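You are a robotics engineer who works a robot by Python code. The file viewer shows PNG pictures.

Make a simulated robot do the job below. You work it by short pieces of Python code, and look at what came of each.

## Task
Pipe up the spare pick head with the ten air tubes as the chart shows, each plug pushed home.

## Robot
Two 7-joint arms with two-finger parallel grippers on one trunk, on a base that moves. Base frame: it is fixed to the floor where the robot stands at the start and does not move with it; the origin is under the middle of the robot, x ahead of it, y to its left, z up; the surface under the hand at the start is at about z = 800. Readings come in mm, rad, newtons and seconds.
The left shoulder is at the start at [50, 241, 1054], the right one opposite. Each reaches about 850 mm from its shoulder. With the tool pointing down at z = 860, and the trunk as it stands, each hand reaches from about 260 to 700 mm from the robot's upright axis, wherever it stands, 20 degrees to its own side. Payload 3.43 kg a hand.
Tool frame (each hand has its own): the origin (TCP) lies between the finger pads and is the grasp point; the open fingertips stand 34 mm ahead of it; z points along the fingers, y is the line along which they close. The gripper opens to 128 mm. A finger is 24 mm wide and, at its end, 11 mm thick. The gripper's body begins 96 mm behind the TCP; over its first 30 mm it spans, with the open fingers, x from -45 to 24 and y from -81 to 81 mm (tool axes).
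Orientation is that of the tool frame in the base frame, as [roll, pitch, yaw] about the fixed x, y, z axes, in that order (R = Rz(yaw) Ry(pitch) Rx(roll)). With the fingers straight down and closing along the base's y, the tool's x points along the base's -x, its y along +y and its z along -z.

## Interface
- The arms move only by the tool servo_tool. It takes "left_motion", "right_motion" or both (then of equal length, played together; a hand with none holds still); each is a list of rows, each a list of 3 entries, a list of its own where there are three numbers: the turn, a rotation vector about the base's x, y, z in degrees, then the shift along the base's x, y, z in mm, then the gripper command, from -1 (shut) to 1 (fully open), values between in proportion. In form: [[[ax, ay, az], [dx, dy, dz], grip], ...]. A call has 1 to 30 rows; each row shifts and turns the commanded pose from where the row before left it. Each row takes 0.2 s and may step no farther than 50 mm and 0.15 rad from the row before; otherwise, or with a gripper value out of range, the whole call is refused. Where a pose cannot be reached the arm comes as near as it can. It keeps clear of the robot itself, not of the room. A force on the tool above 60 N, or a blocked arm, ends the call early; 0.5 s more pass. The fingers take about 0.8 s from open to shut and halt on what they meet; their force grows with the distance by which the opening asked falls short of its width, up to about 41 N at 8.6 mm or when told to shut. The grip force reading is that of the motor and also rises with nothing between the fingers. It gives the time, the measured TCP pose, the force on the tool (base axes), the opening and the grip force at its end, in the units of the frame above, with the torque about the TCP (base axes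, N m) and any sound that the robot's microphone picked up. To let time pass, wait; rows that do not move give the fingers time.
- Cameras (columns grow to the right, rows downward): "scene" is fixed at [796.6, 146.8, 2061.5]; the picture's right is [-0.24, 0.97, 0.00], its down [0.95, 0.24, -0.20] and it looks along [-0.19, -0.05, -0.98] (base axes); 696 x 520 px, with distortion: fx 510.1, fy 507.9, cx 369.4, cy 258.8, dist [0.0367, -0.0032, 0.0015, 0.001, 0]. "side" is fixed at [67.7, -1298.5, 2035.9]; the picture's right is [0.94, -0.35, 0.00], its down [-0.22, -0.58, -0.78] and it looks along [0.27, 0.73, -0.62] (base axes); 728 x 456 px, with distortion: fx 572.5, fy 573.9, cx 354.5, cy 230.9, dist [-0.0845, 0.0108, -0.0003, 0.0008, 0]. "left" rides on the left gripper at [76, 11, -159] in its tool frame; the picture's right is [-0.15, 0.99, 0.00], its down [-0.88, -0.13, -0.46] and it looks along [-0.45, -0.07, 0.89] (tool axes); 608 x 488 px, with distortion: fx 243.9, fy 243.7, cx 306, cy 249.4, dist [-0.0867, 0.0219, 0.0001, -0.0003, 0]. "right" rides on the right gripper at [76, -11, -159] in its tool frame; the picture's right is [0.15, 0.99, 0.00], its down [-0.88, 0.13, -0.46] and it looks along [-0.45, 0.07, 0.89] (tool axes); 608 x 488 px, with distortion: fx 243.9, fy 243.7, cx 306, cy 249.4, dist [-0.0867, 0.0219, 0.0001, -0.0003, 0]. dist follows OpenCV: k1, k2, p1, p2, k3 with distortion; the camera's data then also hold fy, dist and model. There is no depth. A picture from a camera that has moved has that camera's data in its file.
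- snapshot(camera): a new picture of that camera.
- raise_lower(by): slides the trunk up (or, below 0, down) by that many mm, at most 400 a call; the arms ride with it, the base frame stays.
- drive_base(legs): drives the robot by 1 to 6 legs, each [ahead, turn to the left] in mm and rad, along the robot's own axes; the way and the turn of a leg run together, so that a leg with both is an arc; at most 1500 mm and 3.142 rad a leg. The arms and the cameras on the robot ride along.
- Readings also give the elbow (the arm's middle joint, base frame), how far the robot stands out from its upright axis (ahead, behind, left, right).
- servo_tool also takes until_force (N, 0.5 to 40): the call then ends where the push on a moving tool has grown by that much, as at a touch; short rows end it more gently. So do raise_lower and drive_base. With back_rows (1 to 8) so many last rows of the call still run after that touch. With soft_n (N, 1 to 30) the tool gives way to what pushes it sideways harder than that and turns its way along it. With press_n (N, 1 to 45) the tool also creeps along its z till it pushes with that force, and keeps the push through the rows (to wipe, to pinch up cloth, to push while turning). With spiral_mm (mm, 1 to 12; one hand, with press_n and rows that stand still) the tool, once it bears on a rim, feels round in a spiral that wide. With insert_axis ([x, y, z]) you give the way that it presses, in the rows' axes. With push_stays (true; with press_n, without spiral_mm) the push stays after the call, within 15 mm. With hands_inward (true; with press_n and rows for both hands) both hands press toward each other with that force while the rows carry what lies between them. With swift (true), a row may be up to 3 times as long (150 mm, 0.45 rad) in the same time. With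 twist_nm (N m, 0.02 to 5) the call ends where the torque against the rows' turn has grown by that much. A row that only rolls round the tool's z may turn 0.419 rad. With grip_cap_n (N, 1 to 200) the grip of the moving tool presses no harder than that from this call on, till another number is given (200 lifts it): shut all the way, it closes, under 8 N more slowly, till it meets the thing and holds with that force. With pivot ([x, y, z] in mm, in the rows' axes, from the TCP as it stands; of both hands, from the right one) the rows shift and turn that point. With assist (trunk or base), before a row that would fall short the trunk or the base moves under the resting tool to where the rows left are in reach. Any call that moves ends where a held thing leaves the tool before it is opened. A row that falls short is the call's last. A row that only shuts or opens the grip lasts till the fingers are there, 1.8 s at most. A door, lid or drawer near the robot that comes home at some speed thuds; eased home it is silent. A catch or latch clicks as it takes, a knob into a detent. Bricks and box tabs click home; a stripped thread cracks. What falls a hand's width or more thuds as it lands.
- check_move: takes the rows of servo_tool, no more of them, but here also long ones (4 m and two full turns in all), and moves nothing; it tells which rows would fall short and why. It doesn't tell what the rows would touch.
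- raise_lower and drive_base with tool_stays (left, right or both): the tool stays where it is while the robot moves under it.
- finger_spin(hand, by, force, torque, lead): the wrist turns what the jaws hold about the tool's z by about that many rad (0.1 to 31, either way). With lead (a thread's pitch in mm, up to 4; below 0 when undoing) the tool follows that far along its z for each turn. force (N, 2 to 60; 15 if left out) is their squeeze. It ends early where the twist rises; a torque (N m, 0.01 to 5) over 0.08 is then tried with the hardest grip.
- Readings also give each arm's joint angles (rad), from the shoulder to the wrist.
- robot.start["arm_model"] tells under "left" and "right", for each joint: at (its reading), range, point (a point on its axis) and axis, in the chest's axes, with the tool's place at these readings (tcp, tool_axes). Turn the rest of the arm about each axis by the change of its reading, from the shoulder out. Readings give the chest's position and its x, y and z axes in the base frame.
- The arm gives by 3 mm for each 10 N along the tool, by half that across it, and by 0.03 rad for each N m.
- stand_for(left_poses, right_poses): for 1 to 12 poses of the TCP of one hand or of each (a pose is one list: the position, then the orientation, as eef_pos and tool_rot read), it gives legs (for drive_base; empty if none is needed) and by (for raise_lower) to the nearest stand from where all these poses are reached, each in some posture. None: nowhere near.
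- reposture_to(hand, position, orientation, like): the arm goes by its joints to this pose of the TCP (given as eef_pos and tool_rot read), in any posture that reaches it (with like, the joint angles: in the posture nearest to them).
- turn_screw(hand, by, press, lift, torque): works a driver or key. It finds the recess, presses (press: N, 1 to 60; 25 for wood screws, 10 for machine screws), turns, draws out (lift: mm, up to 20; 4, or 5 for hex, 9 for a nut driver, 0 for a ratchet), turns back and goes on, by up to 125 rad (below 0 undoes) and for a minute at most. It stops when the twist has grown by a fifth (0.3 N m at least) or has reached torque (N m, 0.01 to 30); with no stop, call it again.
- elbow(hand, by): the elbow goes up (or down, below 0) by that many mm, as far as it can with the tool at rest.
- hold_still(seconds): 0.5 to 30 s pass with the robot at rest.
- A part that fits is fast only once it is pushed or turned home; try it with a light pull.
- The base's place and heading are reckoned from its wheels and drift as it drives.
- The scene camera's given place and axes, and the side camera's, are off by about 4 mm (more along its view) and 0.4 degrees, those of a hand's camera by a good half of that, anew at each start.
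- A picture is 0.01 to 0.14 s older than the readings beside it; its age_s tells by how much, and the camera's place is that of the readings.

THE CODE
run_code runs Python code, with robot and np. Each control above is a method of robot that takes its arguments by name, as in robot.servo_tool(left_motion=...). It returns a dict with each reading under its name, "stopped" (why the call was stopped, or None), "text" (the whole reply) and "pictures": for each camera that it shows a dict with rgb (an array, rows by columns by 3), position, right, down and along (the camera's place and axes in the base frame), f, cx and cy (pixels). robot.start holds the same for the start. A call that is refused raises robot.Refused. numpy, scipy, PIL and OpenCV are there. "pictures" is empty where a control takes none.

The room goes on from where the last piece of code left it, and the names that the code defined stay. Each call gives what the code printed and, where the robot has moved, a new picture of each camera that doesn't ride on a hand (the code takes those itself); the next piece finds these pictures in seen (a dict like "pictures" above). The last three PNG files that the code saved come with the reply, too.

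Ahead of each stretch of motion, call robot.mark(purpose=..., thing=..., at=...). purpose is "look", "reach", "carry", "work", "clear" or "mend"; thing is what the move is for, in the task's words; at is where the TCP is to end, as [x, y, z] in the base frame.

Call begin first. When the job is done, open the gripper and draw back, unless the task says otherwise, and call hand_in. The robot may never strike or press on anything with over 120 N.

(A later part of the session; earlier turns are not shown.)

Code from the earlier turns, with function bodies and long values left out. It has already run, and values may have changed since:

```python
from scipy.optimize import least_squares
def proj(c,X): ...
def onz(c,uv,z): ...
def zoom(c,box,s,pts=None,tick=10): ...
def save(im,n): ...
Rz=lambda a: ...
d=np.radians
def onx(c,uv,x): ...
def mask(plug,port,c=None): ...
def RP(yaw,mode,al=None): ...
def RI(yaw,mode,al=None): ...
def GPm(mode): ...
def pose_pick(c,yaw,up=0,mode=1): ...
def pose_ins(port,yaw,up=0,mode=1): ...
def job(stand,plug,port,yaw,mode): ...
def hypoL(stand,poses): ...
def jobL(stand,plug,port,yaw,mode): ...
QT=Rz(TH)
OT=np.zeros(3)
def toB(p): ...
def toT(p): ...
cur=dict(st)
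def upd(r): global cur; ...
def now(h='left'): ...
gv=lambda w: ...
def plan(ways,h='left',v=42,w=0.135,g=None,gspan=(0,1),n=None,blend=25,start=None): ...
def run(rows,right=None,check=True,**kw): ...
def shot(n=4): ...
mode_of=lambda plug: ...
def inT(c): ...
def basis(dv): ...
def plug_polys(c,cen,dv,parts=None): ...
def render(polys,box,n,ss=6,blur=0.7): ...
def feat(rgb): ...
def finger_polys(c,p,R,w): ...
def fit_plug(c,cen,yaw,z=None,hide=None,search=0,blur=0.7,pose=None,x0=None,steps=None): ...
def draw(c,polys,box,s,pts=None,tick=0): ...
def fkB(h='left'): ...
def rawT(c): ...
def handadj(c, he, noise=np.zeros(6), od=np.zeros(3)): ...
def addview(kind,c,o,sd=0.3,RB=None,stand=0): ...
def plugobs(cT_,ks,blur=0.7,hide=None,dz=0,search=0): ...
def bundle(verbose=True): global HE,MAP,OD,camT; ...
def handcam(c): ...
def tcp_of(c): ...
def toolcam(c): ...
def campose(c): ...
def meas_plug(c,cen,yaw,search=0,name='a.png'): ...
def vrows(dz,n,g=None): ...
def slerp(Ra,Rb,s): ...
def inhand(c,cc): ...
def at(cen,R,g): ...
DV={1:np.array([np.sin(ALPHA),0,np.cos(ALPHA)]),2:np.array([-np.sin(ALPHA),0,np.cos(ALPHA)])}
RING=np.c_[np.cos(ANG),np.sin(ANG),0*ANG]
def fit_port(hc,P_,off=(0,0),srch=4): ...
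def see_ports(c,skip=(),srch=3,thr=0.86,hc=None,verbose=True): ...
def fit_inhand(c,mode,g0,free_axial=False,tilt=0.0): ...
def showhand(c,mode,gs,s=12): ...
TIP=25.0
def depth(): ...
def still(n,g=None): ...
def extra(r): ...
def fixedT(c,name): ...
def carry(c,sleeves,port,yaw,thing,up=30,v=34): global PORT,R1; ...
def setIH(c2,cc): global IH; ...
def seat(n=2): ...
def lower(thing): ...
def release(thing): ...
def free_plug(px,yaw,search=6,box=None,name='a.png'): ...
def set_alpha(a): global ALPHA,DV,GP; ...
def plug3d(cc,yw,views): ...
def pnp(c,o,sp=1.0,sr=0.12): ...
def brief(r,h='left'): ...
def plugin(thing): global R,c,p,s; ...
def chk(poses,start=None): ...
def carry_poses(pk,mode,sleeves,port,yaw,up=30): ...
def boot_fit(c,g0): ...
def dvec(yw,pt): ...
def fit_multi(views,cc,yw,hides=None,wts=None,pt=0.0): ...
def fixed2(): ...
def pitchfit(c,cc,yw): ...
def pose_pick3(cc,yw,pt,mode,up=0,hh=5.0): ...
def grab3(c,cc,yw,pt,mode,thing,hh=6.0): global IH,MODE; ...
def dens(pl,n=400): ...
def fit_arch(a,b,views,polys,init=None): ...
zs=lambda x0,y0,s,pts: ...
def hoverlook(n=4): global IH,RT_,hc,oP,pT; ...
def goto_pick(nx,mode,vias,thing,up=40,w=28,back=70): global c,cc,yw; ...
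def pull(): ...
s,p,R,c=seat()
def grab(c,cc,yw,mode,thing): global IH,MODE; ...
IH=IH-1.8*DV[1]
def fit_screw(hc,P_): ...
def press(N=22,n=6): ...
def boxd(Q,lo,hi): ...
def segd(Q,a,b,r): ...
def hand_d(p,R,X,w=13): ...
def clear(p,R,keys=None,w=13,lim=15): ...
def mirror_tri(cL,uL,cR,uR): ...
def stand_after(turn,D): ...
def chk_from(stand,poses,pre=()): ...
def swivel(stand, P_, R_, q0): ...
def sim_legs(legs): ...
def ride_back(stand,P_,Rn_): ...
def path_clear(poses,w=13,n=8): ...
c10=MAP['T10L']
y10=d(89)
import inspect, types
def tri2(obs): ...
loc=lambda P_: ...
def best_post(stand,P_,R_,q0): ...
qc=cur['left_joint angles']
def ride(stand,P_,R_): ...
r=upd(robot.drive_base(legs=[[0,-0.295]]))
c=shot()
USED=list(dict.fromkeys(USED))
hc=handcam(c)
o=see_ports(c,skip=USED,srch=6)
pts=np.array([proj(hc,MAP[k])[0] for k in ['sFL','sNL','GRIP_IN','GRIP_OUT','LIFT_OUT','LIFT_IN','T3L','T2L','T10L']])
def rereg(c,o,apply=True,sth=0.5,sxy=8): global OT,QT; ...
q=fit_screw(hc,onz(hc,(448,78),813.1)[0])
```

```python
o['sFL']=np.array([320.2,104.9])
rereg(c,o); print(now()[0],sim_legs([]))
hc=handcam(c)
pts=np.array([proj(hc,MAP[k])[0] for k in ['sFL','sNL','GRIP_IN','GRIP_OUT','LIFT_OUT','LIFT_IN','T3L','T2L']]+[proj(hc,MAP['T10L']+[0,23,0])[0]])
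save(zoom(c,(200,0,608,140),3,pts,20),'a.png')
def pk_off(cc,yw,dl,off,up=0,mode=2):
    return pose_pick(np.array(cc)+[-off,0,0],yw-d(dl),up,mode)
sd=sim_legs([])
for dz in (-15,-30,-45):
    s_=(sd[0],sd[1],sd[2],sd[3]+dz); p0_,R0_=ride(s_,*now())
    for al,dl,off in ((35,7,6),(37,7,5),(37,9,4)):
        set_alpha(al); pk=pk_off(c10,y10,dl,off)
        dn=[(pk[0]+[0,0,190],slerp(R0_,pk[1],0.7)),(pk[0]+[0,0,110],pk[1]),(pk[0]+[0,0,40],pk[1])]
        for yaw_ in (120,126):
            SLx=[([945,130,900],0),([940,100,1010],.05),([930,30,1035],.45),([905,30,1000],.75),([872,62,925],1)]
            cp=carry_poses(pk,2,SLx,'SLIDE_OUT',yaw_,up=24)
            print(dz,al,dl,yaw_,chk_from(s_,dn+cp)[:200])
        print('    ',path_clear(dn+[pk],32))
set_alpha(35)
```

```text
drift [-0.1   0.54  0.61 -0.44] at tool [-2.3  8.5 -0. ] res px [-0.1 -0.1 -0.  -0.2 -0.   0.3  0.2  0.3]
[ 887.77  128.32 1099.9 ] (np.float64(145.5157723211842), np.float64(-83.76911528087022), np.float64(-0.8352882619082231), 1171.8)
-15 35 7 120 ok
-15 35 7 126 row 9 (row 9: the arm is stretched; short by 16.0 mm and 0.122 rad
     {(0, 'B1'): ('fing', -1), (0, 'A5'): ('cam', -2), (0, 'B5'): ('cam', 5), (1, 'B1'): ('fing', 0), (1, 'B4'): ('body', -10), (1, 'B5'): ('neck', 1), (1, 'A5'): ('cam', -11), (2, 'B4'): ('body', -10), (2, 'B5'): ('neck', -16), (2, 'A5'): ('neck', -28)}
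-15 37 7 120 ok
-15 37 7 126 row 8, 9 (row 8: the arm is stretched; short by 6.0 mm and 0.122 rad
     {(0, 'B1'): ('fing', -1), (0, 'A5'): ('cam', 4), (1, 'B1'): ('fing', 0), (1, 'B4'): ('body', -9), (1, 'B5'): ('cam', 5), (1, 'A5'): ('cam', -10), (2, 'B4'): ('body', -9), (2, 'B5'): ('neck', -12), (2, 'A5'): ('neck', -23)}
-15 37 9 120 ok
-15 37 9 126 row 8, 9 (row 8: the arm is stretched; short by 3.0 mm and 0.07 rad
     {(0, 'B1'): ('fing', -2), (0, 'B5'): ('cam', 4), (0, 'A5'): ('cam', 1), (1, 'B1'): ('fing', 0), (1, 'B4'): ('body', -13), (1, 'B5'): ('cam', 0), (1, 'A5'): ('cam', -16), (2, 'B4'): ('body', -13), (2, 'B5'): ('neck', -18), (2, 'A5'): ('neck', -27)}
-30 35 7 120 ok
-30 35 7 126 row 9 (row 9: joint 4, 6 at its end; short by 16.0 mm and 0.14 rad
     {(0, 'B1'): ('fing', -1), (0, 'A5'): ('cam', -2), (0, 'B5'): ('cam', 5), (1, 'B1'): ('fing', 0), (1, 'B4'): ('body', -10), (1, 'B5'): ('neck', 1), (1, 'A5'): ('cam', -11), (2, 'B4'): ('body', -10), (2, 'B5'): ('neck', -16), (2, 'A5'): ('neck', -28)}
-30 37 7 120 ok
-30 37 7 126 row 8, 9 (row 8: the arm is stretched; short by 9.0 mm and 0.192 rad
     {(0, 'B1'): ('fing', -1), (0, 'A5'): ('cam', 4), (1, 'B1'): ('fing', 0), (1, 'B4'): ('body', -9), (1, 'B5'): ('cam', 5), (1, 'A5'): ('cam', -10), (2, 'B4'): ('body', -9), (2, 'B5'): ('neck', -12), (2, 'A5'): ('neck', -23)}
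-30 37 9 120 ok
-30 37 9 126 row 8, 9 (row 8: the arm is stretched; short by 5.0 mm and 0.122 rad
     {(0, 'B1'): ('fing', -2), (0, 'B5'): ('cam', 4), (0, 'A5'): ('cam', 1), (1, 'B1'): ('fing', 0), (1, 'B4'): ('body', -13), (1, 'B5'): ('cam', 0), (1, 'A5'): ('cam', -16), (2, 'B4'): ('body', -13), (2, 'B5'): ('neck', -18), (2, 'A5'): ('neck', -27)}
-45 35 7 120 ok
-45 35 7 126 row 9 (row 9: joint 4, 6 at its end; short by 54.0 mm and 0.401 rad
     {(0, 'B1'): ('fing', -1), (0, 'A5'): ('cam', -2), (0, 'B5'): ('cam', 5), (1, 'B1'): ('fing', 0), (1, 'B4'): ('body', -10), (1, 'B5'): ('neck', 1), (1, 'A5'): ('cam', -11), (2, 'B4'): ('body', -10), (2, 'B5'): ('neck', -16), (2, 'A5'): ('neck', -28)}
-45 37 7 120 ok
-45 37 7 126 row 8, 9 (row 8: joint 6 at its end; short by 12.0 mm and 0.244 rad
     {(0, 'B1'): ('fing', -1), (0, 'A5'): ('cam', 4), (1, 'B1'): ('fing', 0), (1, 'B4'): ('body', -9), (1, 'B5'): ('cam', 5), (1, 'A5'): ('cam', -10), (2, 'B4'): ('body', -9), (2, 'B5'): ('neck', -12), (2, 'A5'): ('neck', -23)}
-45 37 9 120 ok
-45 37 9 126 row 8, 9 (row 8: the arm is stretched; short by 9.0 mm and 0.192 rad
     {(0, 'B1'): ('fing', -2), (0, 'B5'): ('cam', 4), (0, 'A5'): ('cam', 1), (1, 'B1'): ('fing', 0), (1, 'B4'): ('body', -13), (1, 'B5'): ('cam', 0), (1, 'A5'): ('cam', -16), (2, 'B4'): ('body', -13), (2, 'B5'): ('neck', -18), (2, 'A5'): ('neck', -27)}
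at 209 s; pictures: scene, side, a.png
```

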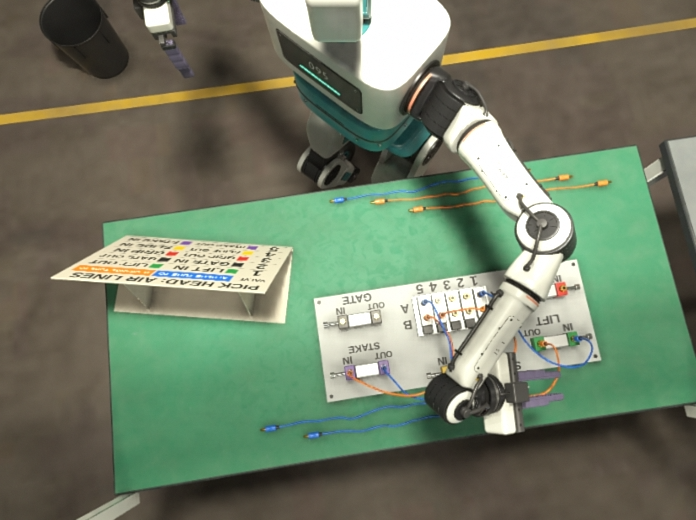

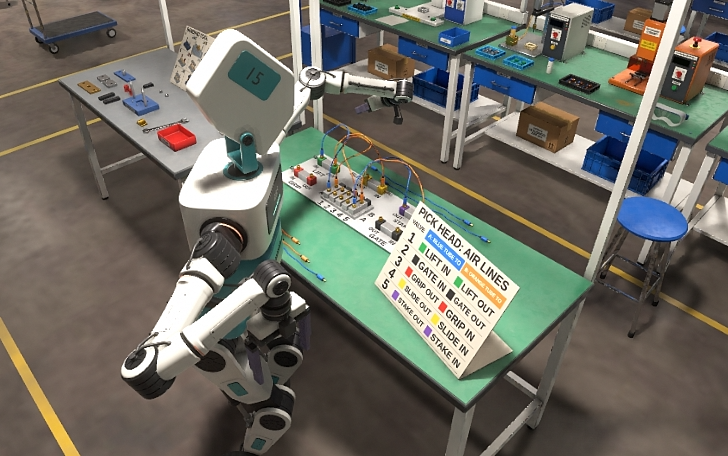

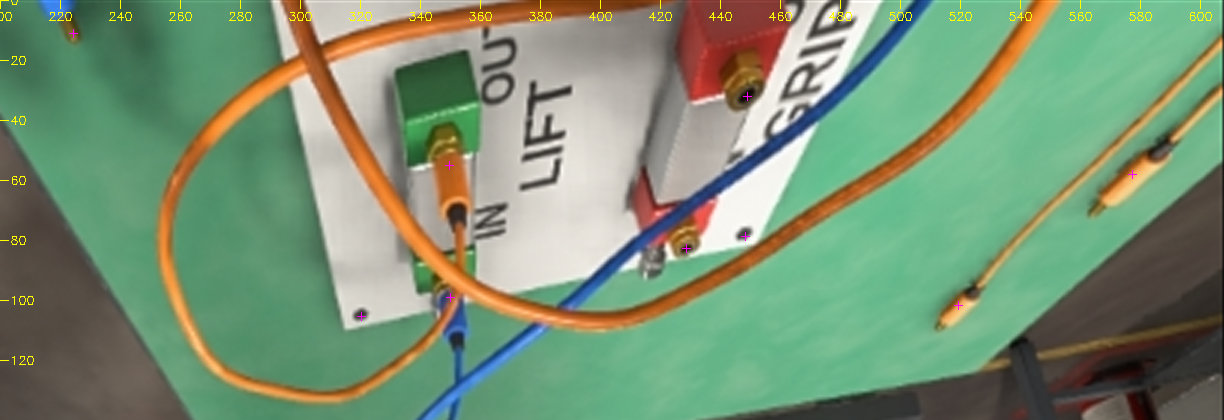

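```python
set_alpha(35); pk=pk_off(c10,y10,7,5); p0_,R0_=now()
dn=[(pk[0]+[4,0,190],slerp(R0_,pk[1],0.7)),(pk[0]+[8,0,110],pk[1]),(pk[0]+[3,0,40],pk[1])]
SLx=[([950,135,900],0),([945,100,1010],.05),([930,30,1035],.45),([902,35,990],.75),([870,62,925],0.97)]
for yaw_ in (118,121,124):
    cp=carry_poses(pk,2,SLx,'SLIDE_OUT',yaw_,up=24)
    print(yaw_,chk(dn+cp)[:300]); print(path_clear(cp,11))
print(path_clear([now()]+dn+[pk],32))
sd=sim_legs([]); sd=(sd[0],sd[1],sd[2]+d(0.61),sd[3])
for Z in (1172,1150,1130):
    s_=sd[:3]+(Z,); print(Z,best_post(s_,*pk,qc),best_post(s_,*pose_ins(MAP['SLIDE_OUT'],d(121),0,2),qc))
print(proj(handcam(c),MAP['T10L']+[0,20,0]))
```

```text
118 every row is in reach
{(0, 'B4'): ('body', -8), (0, 'B5'): ('neck', -13), (0, 'A5'): ('neck', -21), (1, 'B5'): ('cam', 4), (1, 'A5'): ('cam', 0), (4, 'B4'): ('fing', -1), (5, 'B4'): ('fing', -13), (5, 'B5'): ('body', 4), (5, 'A5'): ('body', 7), (6, 'B4'): ('fing', -12), (6, 'B5'): ('body', -23), (6, 'A5'): ('body', -21)}
121 every row is in reach
{(0, 'B4'): ('body', -8), (0, 'B5'): ('neck', -13), (0, 'A5'): ('neck', -21), (1, 'B5'): ('cam', 4), (1, 'A5'): ('cam', 0), (4, 'B4'): ('fing', 0), (5, 'B4'): ('fing', -11), (5, 'B5'): ('body', 3), (5, 'A5'): ('body', 7), (6, 'B4'): ('fing', -10), (6, 'B5'): ('body', -23), (6, 'A5'): ('body', -21)}
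124 every row is in reach
{(0, 'B4'): ('body', -8), (0, 'B5'): ('neck', -13), (0, 'A5'): ('neck', -21), (1, 'B5'): ('cam', 4), (1, 'A5'): ('cam', 0), (4, 'B4'): ('fing', 0), (5, 'B4'): ('fing', -9), (5, 'B5'): ('body', 3), (5, 'A5'): ('body', 7), (6, 'B4'): ('fing', -8), (6, 'B5'): ('body', -22), (6, 'A5'): ('body', -21)}
{(1, 'B1'): ('fing', 5), (1, 'A5'): ('cam', 4), (2, 'B1'): ('fing', 6), (2, 'B4'): ('body', -6), (2, 'A5'): ('neck', -7), (2, 'B5'): ('neck', 4), (3, 'B4'): ('body', -8), (3, 'B5'): ('neck', -15), (3, 'A5'): ('neck', -27)}
1172 (np.float64(0.3), [1.2, 0.74, -1.81, 0.34, 1.03, -1.51, 2.04], [652.0, 11.0, 1080.0]) (np.float64(0.26), [1.64, 0.89, -2.3, 0.63, 1.83, -1.75, -0.56], [667.0, 49.0, 1173.0])
1150 (np.float64(0.46), [1.34, 0.81, -2.08, 0.5, 1.21, -1.53, 2.1], [660.0, 27.0, 1088.0]) (np.float64(0.23), [1.71, 0.91, -2.33, 0.67, 1.83, -1.78, -0.55], [667.0, 54.0, 1165.0])
1130 (np.float64(0.45), [0.95, 0.44, 0.63, 0.59, -1.24, -1.56, 1.55], [620.0, -32.0, 983.0]) (np.float64(0.2), [1.78, 0.91, -2.37, 0.69, 1.84, -1.81, -0.55], [666.0, 58.0, 1157.0])
[[222.91   8.15]]
at 209 s; pictures: scene, side
```

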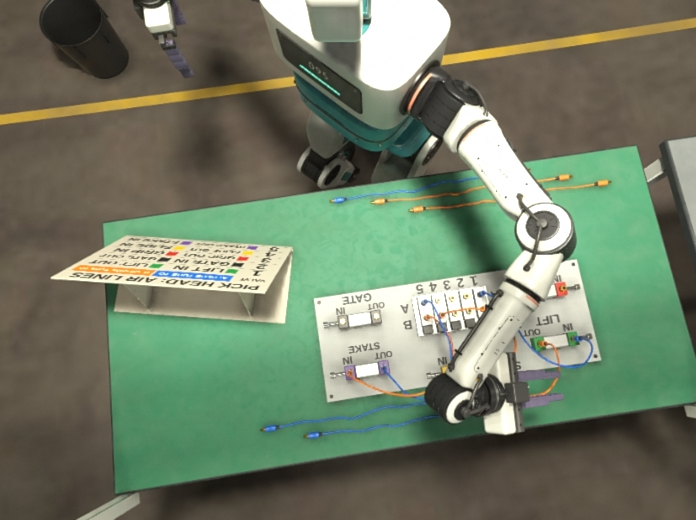

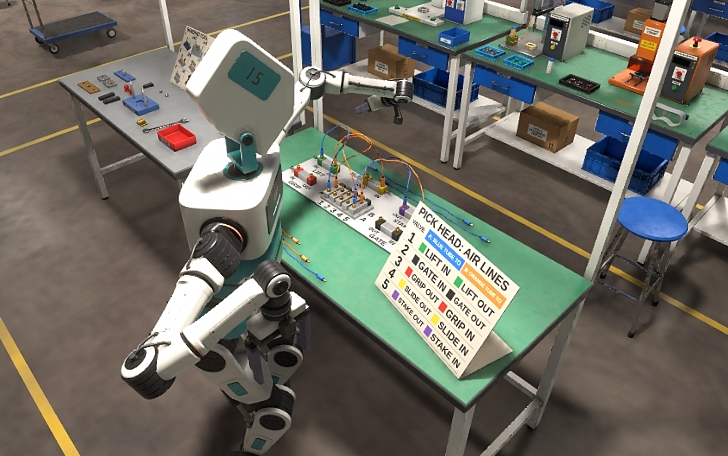

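```python
set_alpha(36); pk=pk_off(c10,y10,7,5)
robot.mark(purpose='reach',thing='third blue air tube, left plug',at=toB(pk[0]).tolist())
r=upd(robot.raise_lower(by=-20)); brief(r); p0_,R0_=now()
dn=[(pk[0]+[4,0,190],slerp(R0_,pk[1],0.7)),(pk[0]+[8,0,110],pk[1]),(pk[0]+[3,0,40],pk[1])]
r=run(plan(dn,g=gv(31),v=38)); print(r['chest position'])
c=shot(); cc,yw,im=meas_plug(c,c10,y10,search=4,name='b.png'); save(zoom(c,(0,0,608,330),2,None,50),'a.png')
```

```text
stop:  | T [ 887.3  129.1 1079.3] F [-0.   0.2 -0.2] w 28.2 q [ 2.32  1.07 -2.56  1.21  1.2  -2.01  2.11] elb [ 641.  130. 1248.] t 209.8 {'stops so far': 2}
stop:  | T [947.3 120.7 872.6] F [-0.8 -0.4 -0.4] w 30.0 q [ 1.52  0.92 -2.17  0.7   1.22 -1.6   2.13] elb [ 669.   55. 1123.] t 211.9 {'stops so far': 2}
[169.7, -20.6, 1148.0]
plug [951.4 142.3 806.6] 88.2 was [952.3 142.8 806.6] 89.0 err 0.142
at 212 s; pictures: scene, side, b.png, a.png
```

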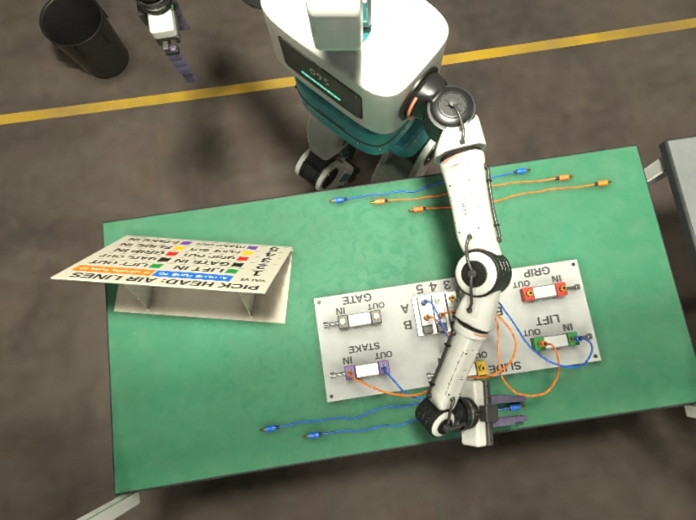

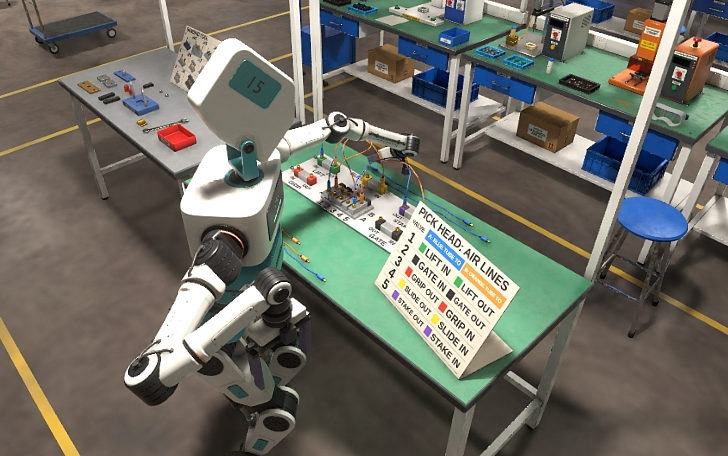

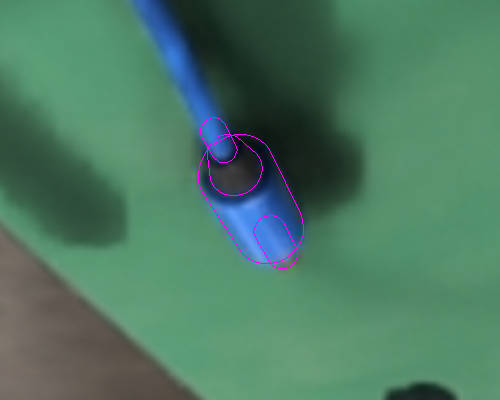

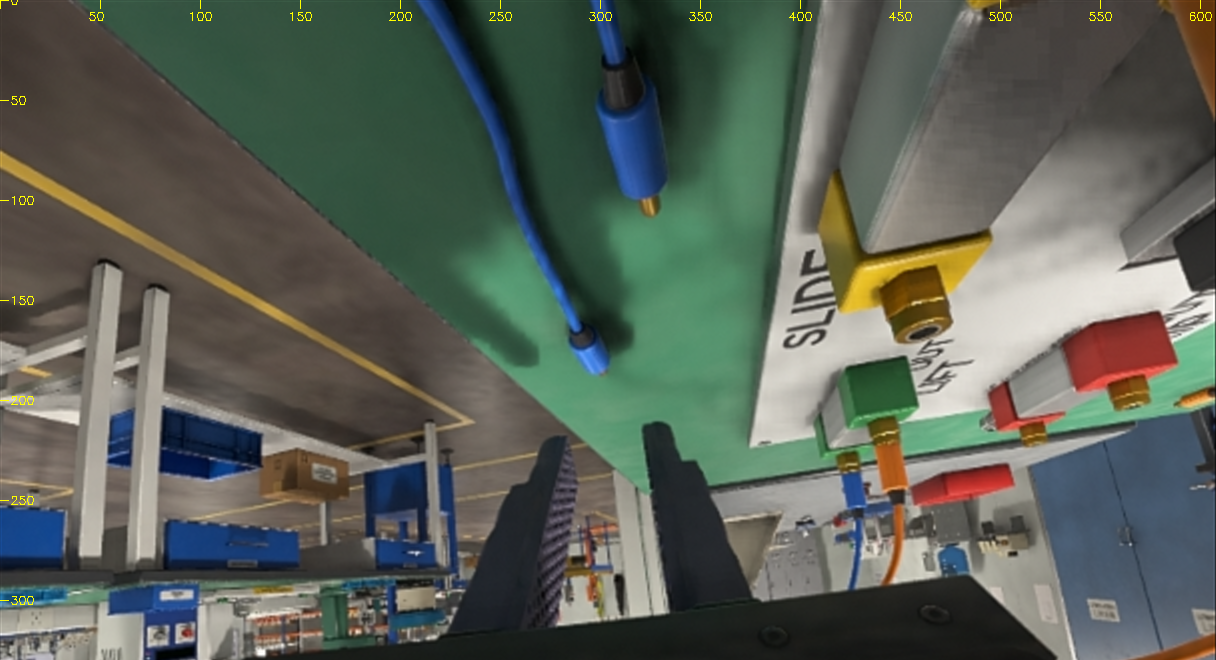

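```python
yw_=yw-d(6); cc_=cc-4*np.array([np.sin(yw_),-np.cos(yw_),0])
c2=grab(c,cc_,yw_,2,'third blue air tube, left plug'); print(IH)
save(zoom(c2,(0,0,608,330),2,None,50),'a.png'); save(zoom(c2,(270,170,350,250),8,None,10),'b.png')
```

```text
stop:  | T [945.3 120.8 830.7] F [-0.3 -0.6  0.4] w 30.0 q [ 1.36  0.83 -2.13  0.54  1.25 -1.52  2.11] elb [ 665.   32. 1095.] t 213.1 {'stops so far': 2}
stop:  | T [946.3 121.7 830. ] F [ 0.2 -0.6  0.2] w 11.0 q [ 1.36  0.83 -2.13  0.53  1.25 -1.52  2.11] elb [ 662.   29. 1093.] t 214.3 {'stops so far': 2}
dz -0.6 hh 6.31 sh -0.3
[ 7.37  0.   30.26]
at 214 s; pictures: scene, side, a.png, b.png
```

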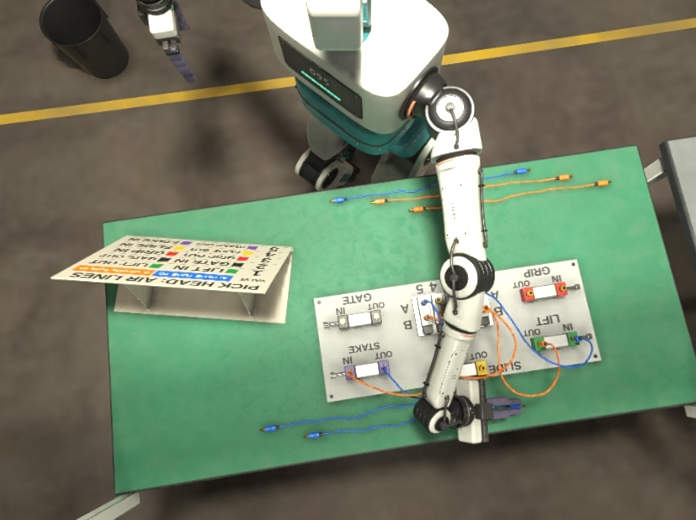

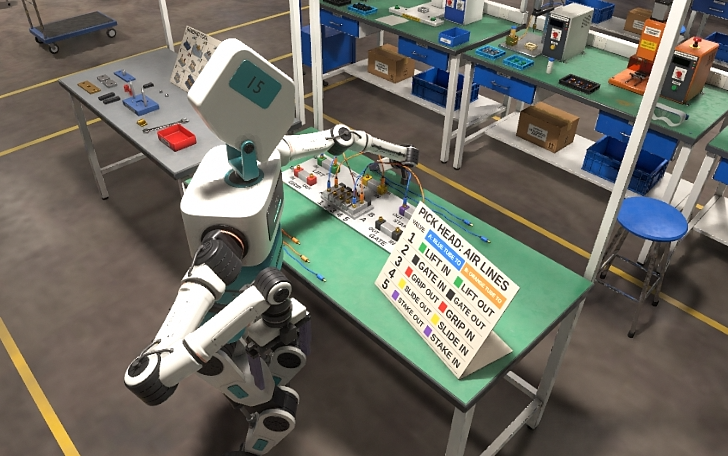

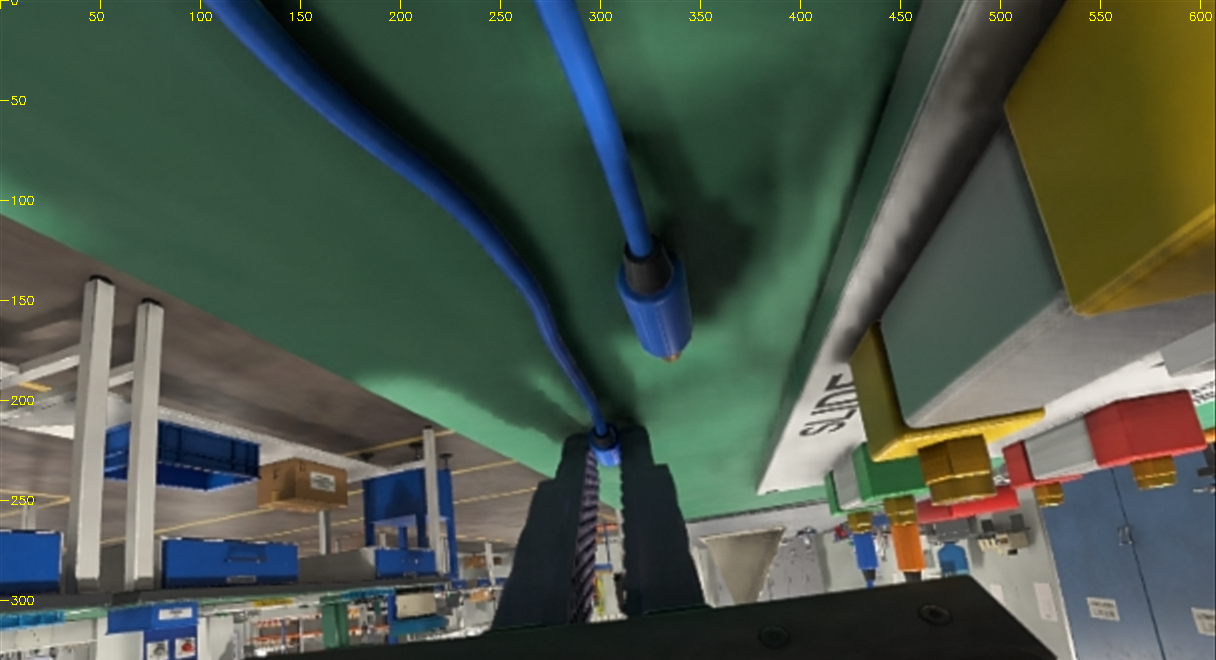

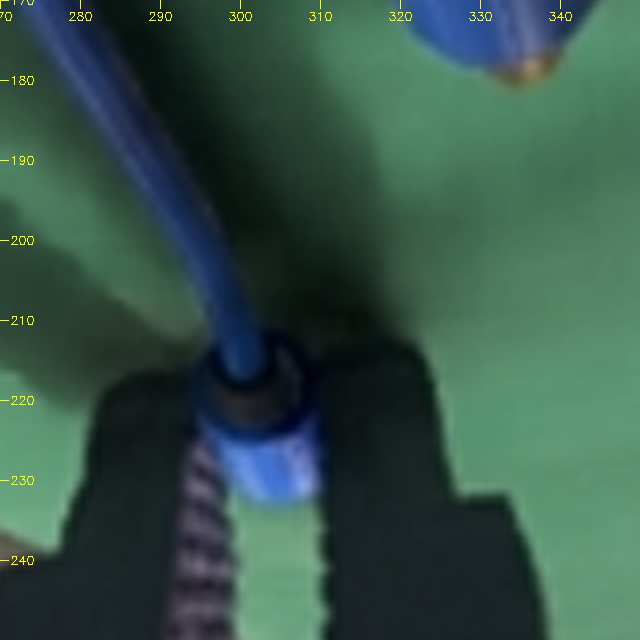

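```python
SLx=[([955,138,880],0),([952,125,940],0),([945,100,1010],.05),([930,30,1035],.45),([902,35,990],.75),([870,62,925],0.97)]
r=carry(c2,SLx,'SLIDE_OUT',121,'third blue air tube, plug to SLIDE OUT',up=24); print(r['chest position'])
c=hoverlook()
```

```text
stop:  | T [866.4  57.7 910.1] F [-0.3 -0.3  0.1] w 11.0 q [ 1.63  0.96 -1.99  0.67  1.57 -1.92 -0.55] elb [ 670.   65. 1152.] t 220.3 {'stops so far': 2}
[171.0, -20.7, 1149.3]
['A2', 'B2', 'A3', 'B3', 'A4', 'GRIP_OUT']
pnp n 6 tool shift [ 1.88 -0.31  0.23] rot [ 0.13 -0.02  0.11] rms px 0.24
boot fit 0.85 -0.75 0.0
tip - port [ 4.87 -0.52 12.22] axis [-0.  0. -1.]
at 221 s; pictures: scene, side, a.png
```

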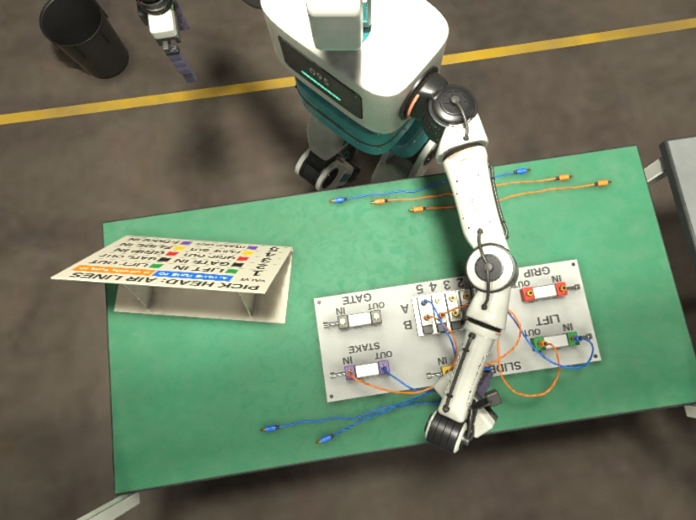

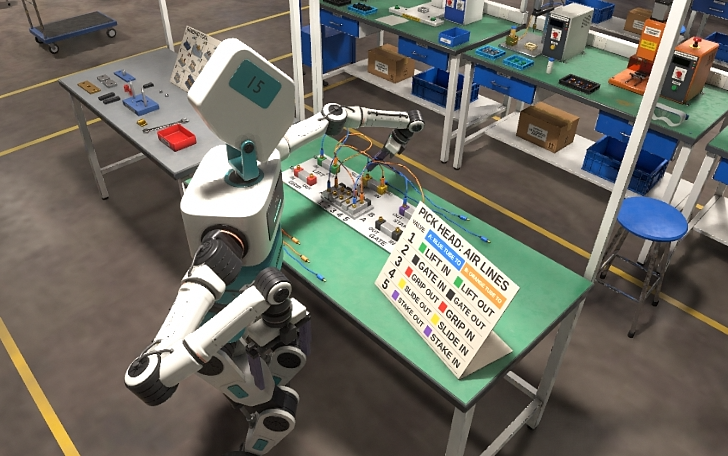

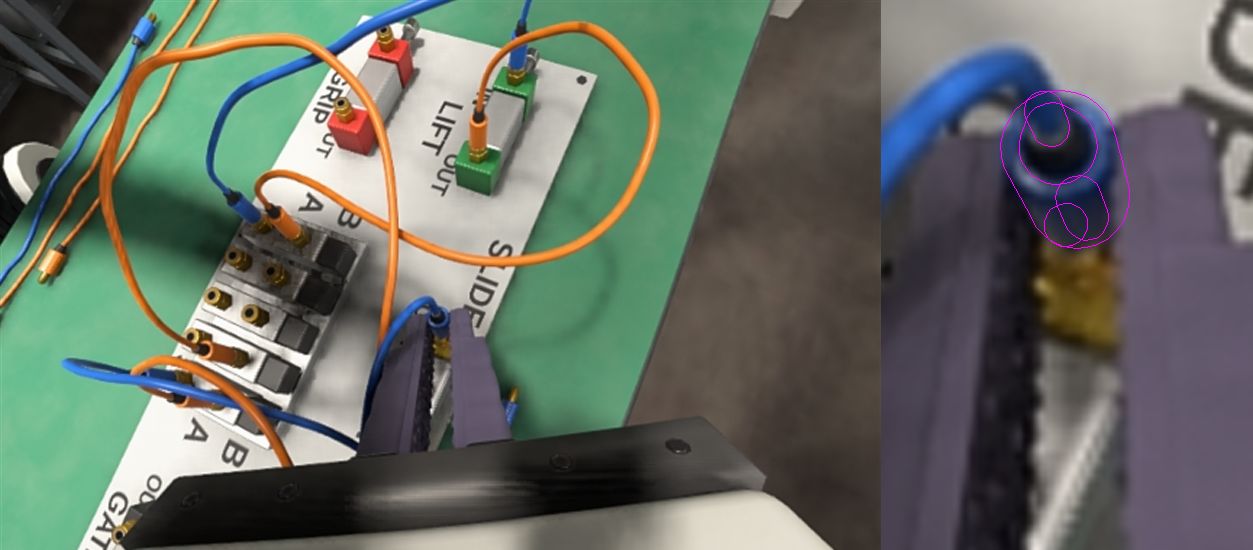

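```python
ok=plugin('third blue air tube, plug in SLIDE OUT'); print(ok)
save(zoom(c,(0,0,608,380),1.8,None,0),'a.png')
```

```text
stop: stopped in row 6 (left hand): the force on the tool changed by as much | T [859.5  55.9 900.5] F [ 0.9 -0.   1.7] w 11.0 q [ 1.63  0.99 -1.98  0.75  1.57 -1.9  -0.5 ] elb [ 668.   72. 1152.] t 222.3 {'stops so far': 2}
pnp n 7 tool shift [1.78 0.25 0.81] rot [ 0.24 -0.01  0.12] rms px 0.15
sleeve - port [-1.89 -1.09 27.73]
NOT IN BORE
False
at 222 s; pictures: scene, side, a.png
```

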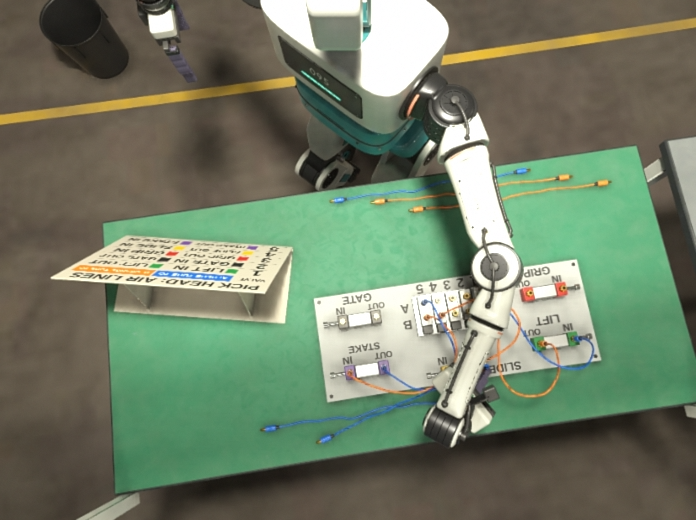

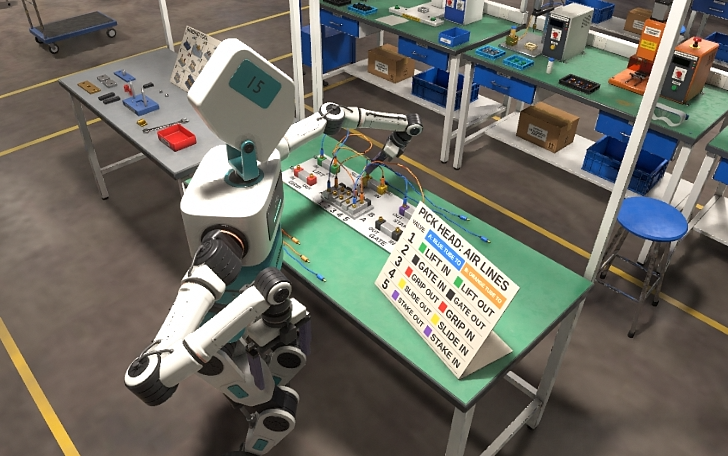

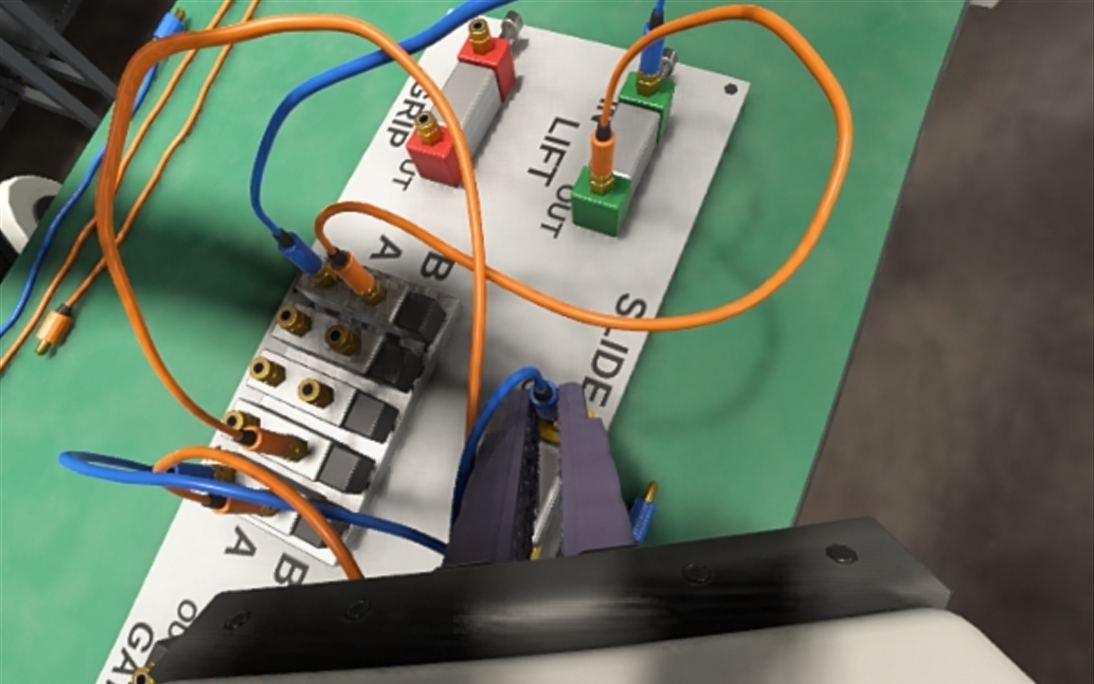

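```python
print(TIP)
dl=-s[:2]
rows=[[[0,0,0],(QT@[dl[0]*0.7,dl[1]*0.7,1.0]).tolist(),-1],[[0,0,0],(QT@[dl[0]*0.3,dl[1]*0.3,0]).tolist(),-1]]+vrows(-14,7)
r=run(rows,until_force=6,check=False); s,p,R,c=seat()
```

```text
25.0
stop: stopped in row 6 (left hand): the force on the tool changed by as much | T [861.2  56.3 898.2] F [ 3.2  0.6 -0.6] w 11.1 q [ 1.62  0.99 -1.98  0.75  1.56 -1.9  -0.51] elb [ 670.   70. 1152.] t 224.1 {'stops so far': 2}
pnp n 7 tool shift [ 1.29 -0.83  0.56] rot [0.11 0.   0.12] rms px 0.18
sleeve - port [ 0.83 -0.07 26.04]
at 224 s; pictures: scene, side
```

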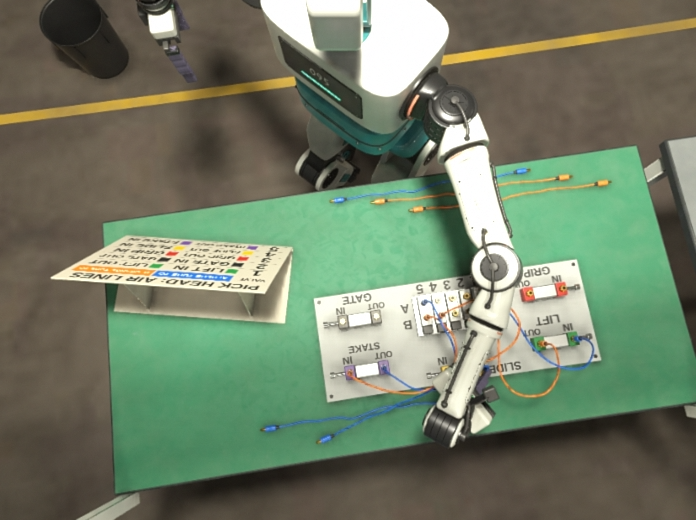

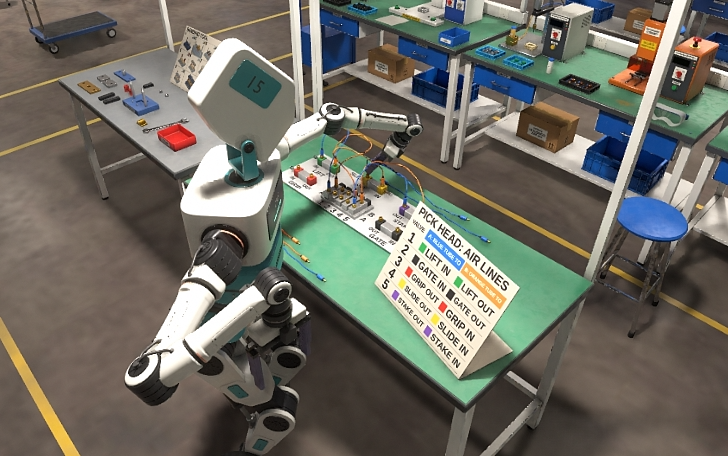

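```python
o=see_ports(c,skip=USED+[PORT],verbose=False); hc,pT,RT_=pnp(c,o); print(boot_fit(c,IH),IH)
u=proj(hc,pT+RT_@IH)[0]; box=(int(u[0])-27,int(u[1])-25,int(u[0])+33,int(u[1])+45)
a=draw(hc,[h for _,_,h in plug_polys(hc,pT+RT_@IH,RT_@DV[MODE])]+[proj(hc,MAP[PORT]+RING*3.1)],box,9); b=zoom(c,box,9,None,0)
save(np.hstack([b,a]),'a.png')
F2=fixed2(); u=proj(F2[1],MAP[PORT])[0]; save(zoom(F2[1],(u[0]-40,u[1]-45,u[0]+50,u[1]+25),10,proj(F2[1],MAP[PORT]),0),'b.png')
print(cur['left_contact_force'],cur['left_ft_torque'])
```

```text
pnp n 7 tool shift [ 1.29 -0.83  0.56] rot [0.11 0.   0.12] rms px 0.18
boot fit 0.85 0.25 -0.25
[ 6.96 -0.25 29.97] [ 6.76  0.   29.82]
[2.7, 1.8, -0.6] [0.05, -0.09, -0.06]
at 224 s; pictures: a.png, b.png
```

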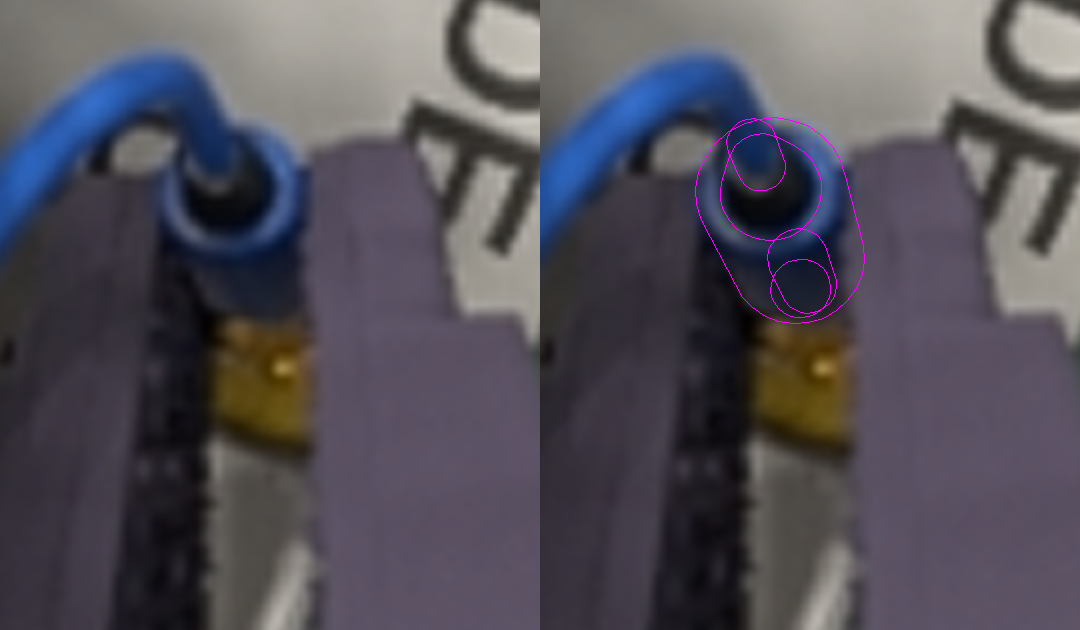

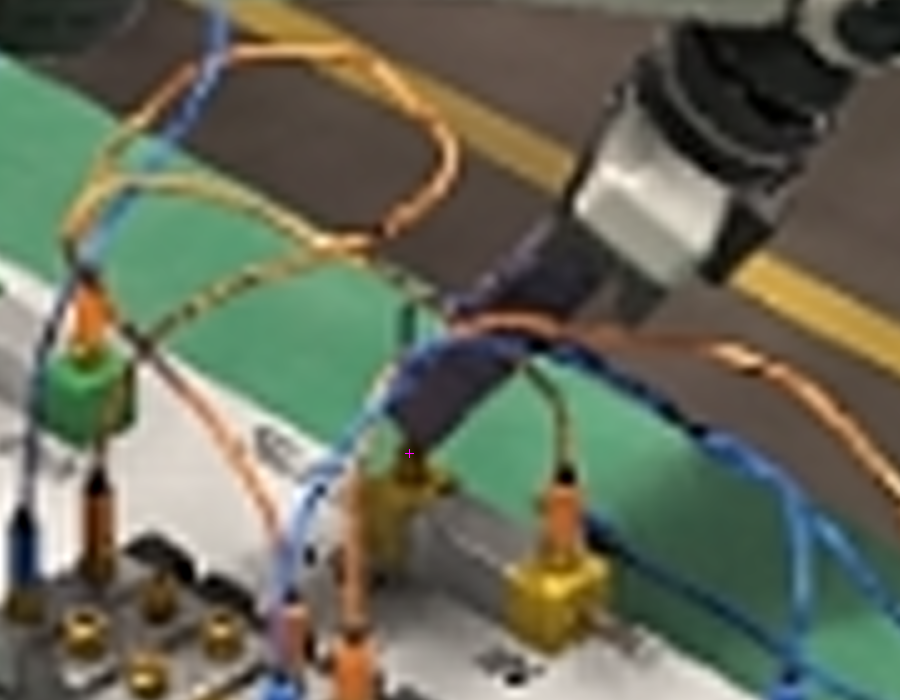

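```python
rows=[[[0,0,0],(QT@[0.7,0.1,-1.0]).tolist(),-1]]+vrows(-12,6)
r=run(rows,until_force=7,check=False); s,p,R,c=seat()
```

```text
stop: stopped in row 6 (left hand): the force on the tool changed by as much | T [862.2  56.9 892.4] F [ 0.7 -0.9  0.2] w 11.1 q [ 1.6   0.97 -1.97  0.72  1.56 -1.89 -0.52] elb [ 669.   69. 1147.] t 225.8 {'stops so far': 2}
pnp n 6 tool shift [ 1.82 -0.6   0.14] rot [ 0.09 -0.02  0.06] rms px 0.23
sleeve - port [ 1.15 -0.12 20.31]
at 226 s; pictures: scene, side
```

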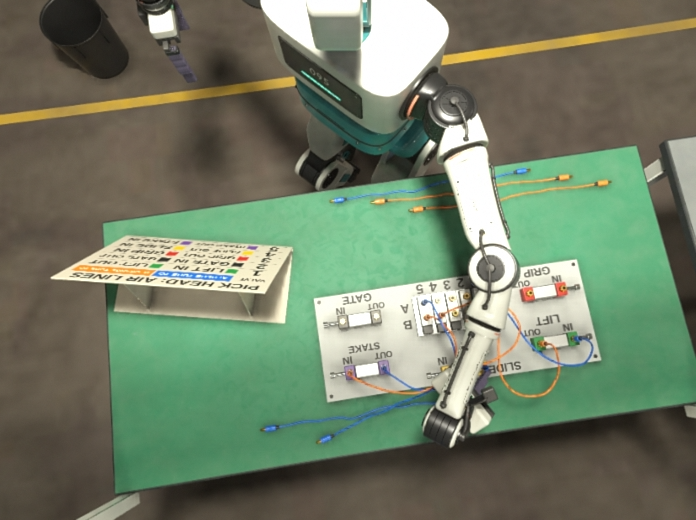

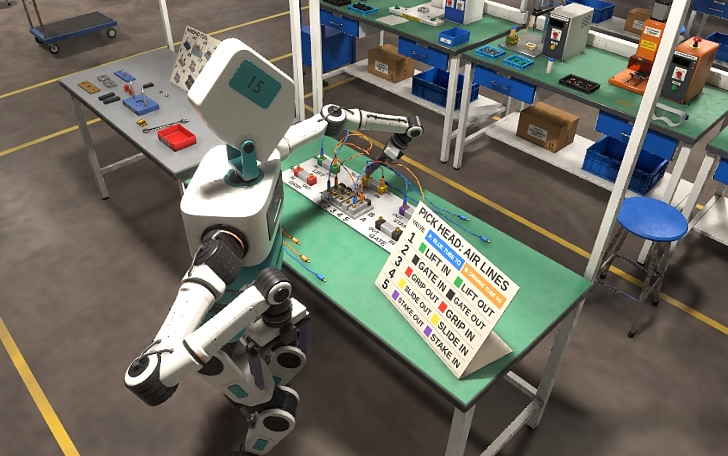

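```python
z0=s[2]; r=press(); print(r.get('heard')); s1=seat()[0]; r=pull(); s,p,R,c=seat(); print('pull',r['left_contact_force'][2],z0,s1[2],s[2])
```

```text
stop:  | T [862.7  56.9 886.7] F [ 3.5  1.2 19.6] w 11.1 q [ 1.57  0.95 -1.96  0.68  1.56 -1.88 -0.53] elb [ 669.   63. 1143.] t 227.5 {'left_mean force': [2.08, 1.39, 12.54], 'heard': 'snap', 'stops so far': 2}
snap
pnp n 6 tool shift [ 1.68 -1.75  0.36] rot [0.12 0.   0.22] rms px 0.28
sleeve - port [ 0.96 -0.25 14.88]
stop:  | T [861.6  58.3 888.9] F [ 1.9  0.2 -2.5] w 11.1 q [ 1.59  0.98 -1.96  0.73  1.56 -1.88 -0.52] elb [ 670.   72. 1143.] t 228.2 {'stops so far': 2}
stop:  | T [861.5  58.3 888.9] F [ 2.1  1.3 -4.2] w 11.1 q [ 1.59  0.98 -1.96  0.73  1.56 -1.88 -0.51] elb [ 667.   73. 1147.] t 229.6 {'left_mean force': [2.02, 1.79, -2.97], 'stops so far': 2}
pnp n 6 tool shift [ 1.98 -2.06  0.99] rot [0.16 0.01 0.14] rms px 0.3
sleeve - port [ 1.02  0.11 15.02]
pull -4.2 20.3123566556294 14.88100788950203 15.019996019529344
at 230 s; pictures: scene, side
```

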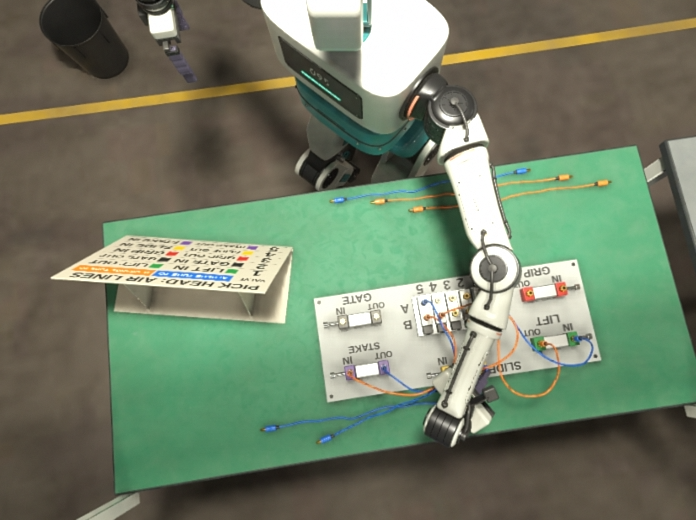

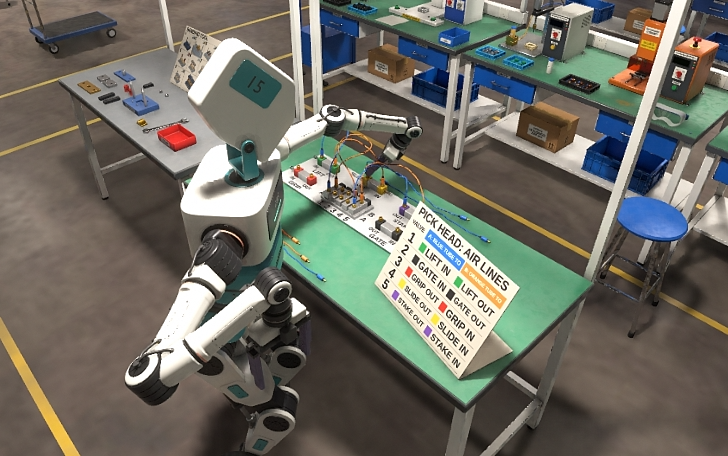

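```python
cc,yw=free_plug((324,439),-55,search=8,box=(250,370,470,470))
F2=fixed2(); save(zoom(F2[1],(340,110,500,240),7,None,20),'b.png')
c_,y_,pt_,im=fit_multi(F2,cc,yw); save(im,'c.png')
```

```text
free plug [ 956.5 -305.1  806.4] -75.7 0.07
3d plug [ 956.3 -305.   809.2] yaw -75.5 pitch -0.6
at 230 s; pictures: a.png, b.png, c.png
```

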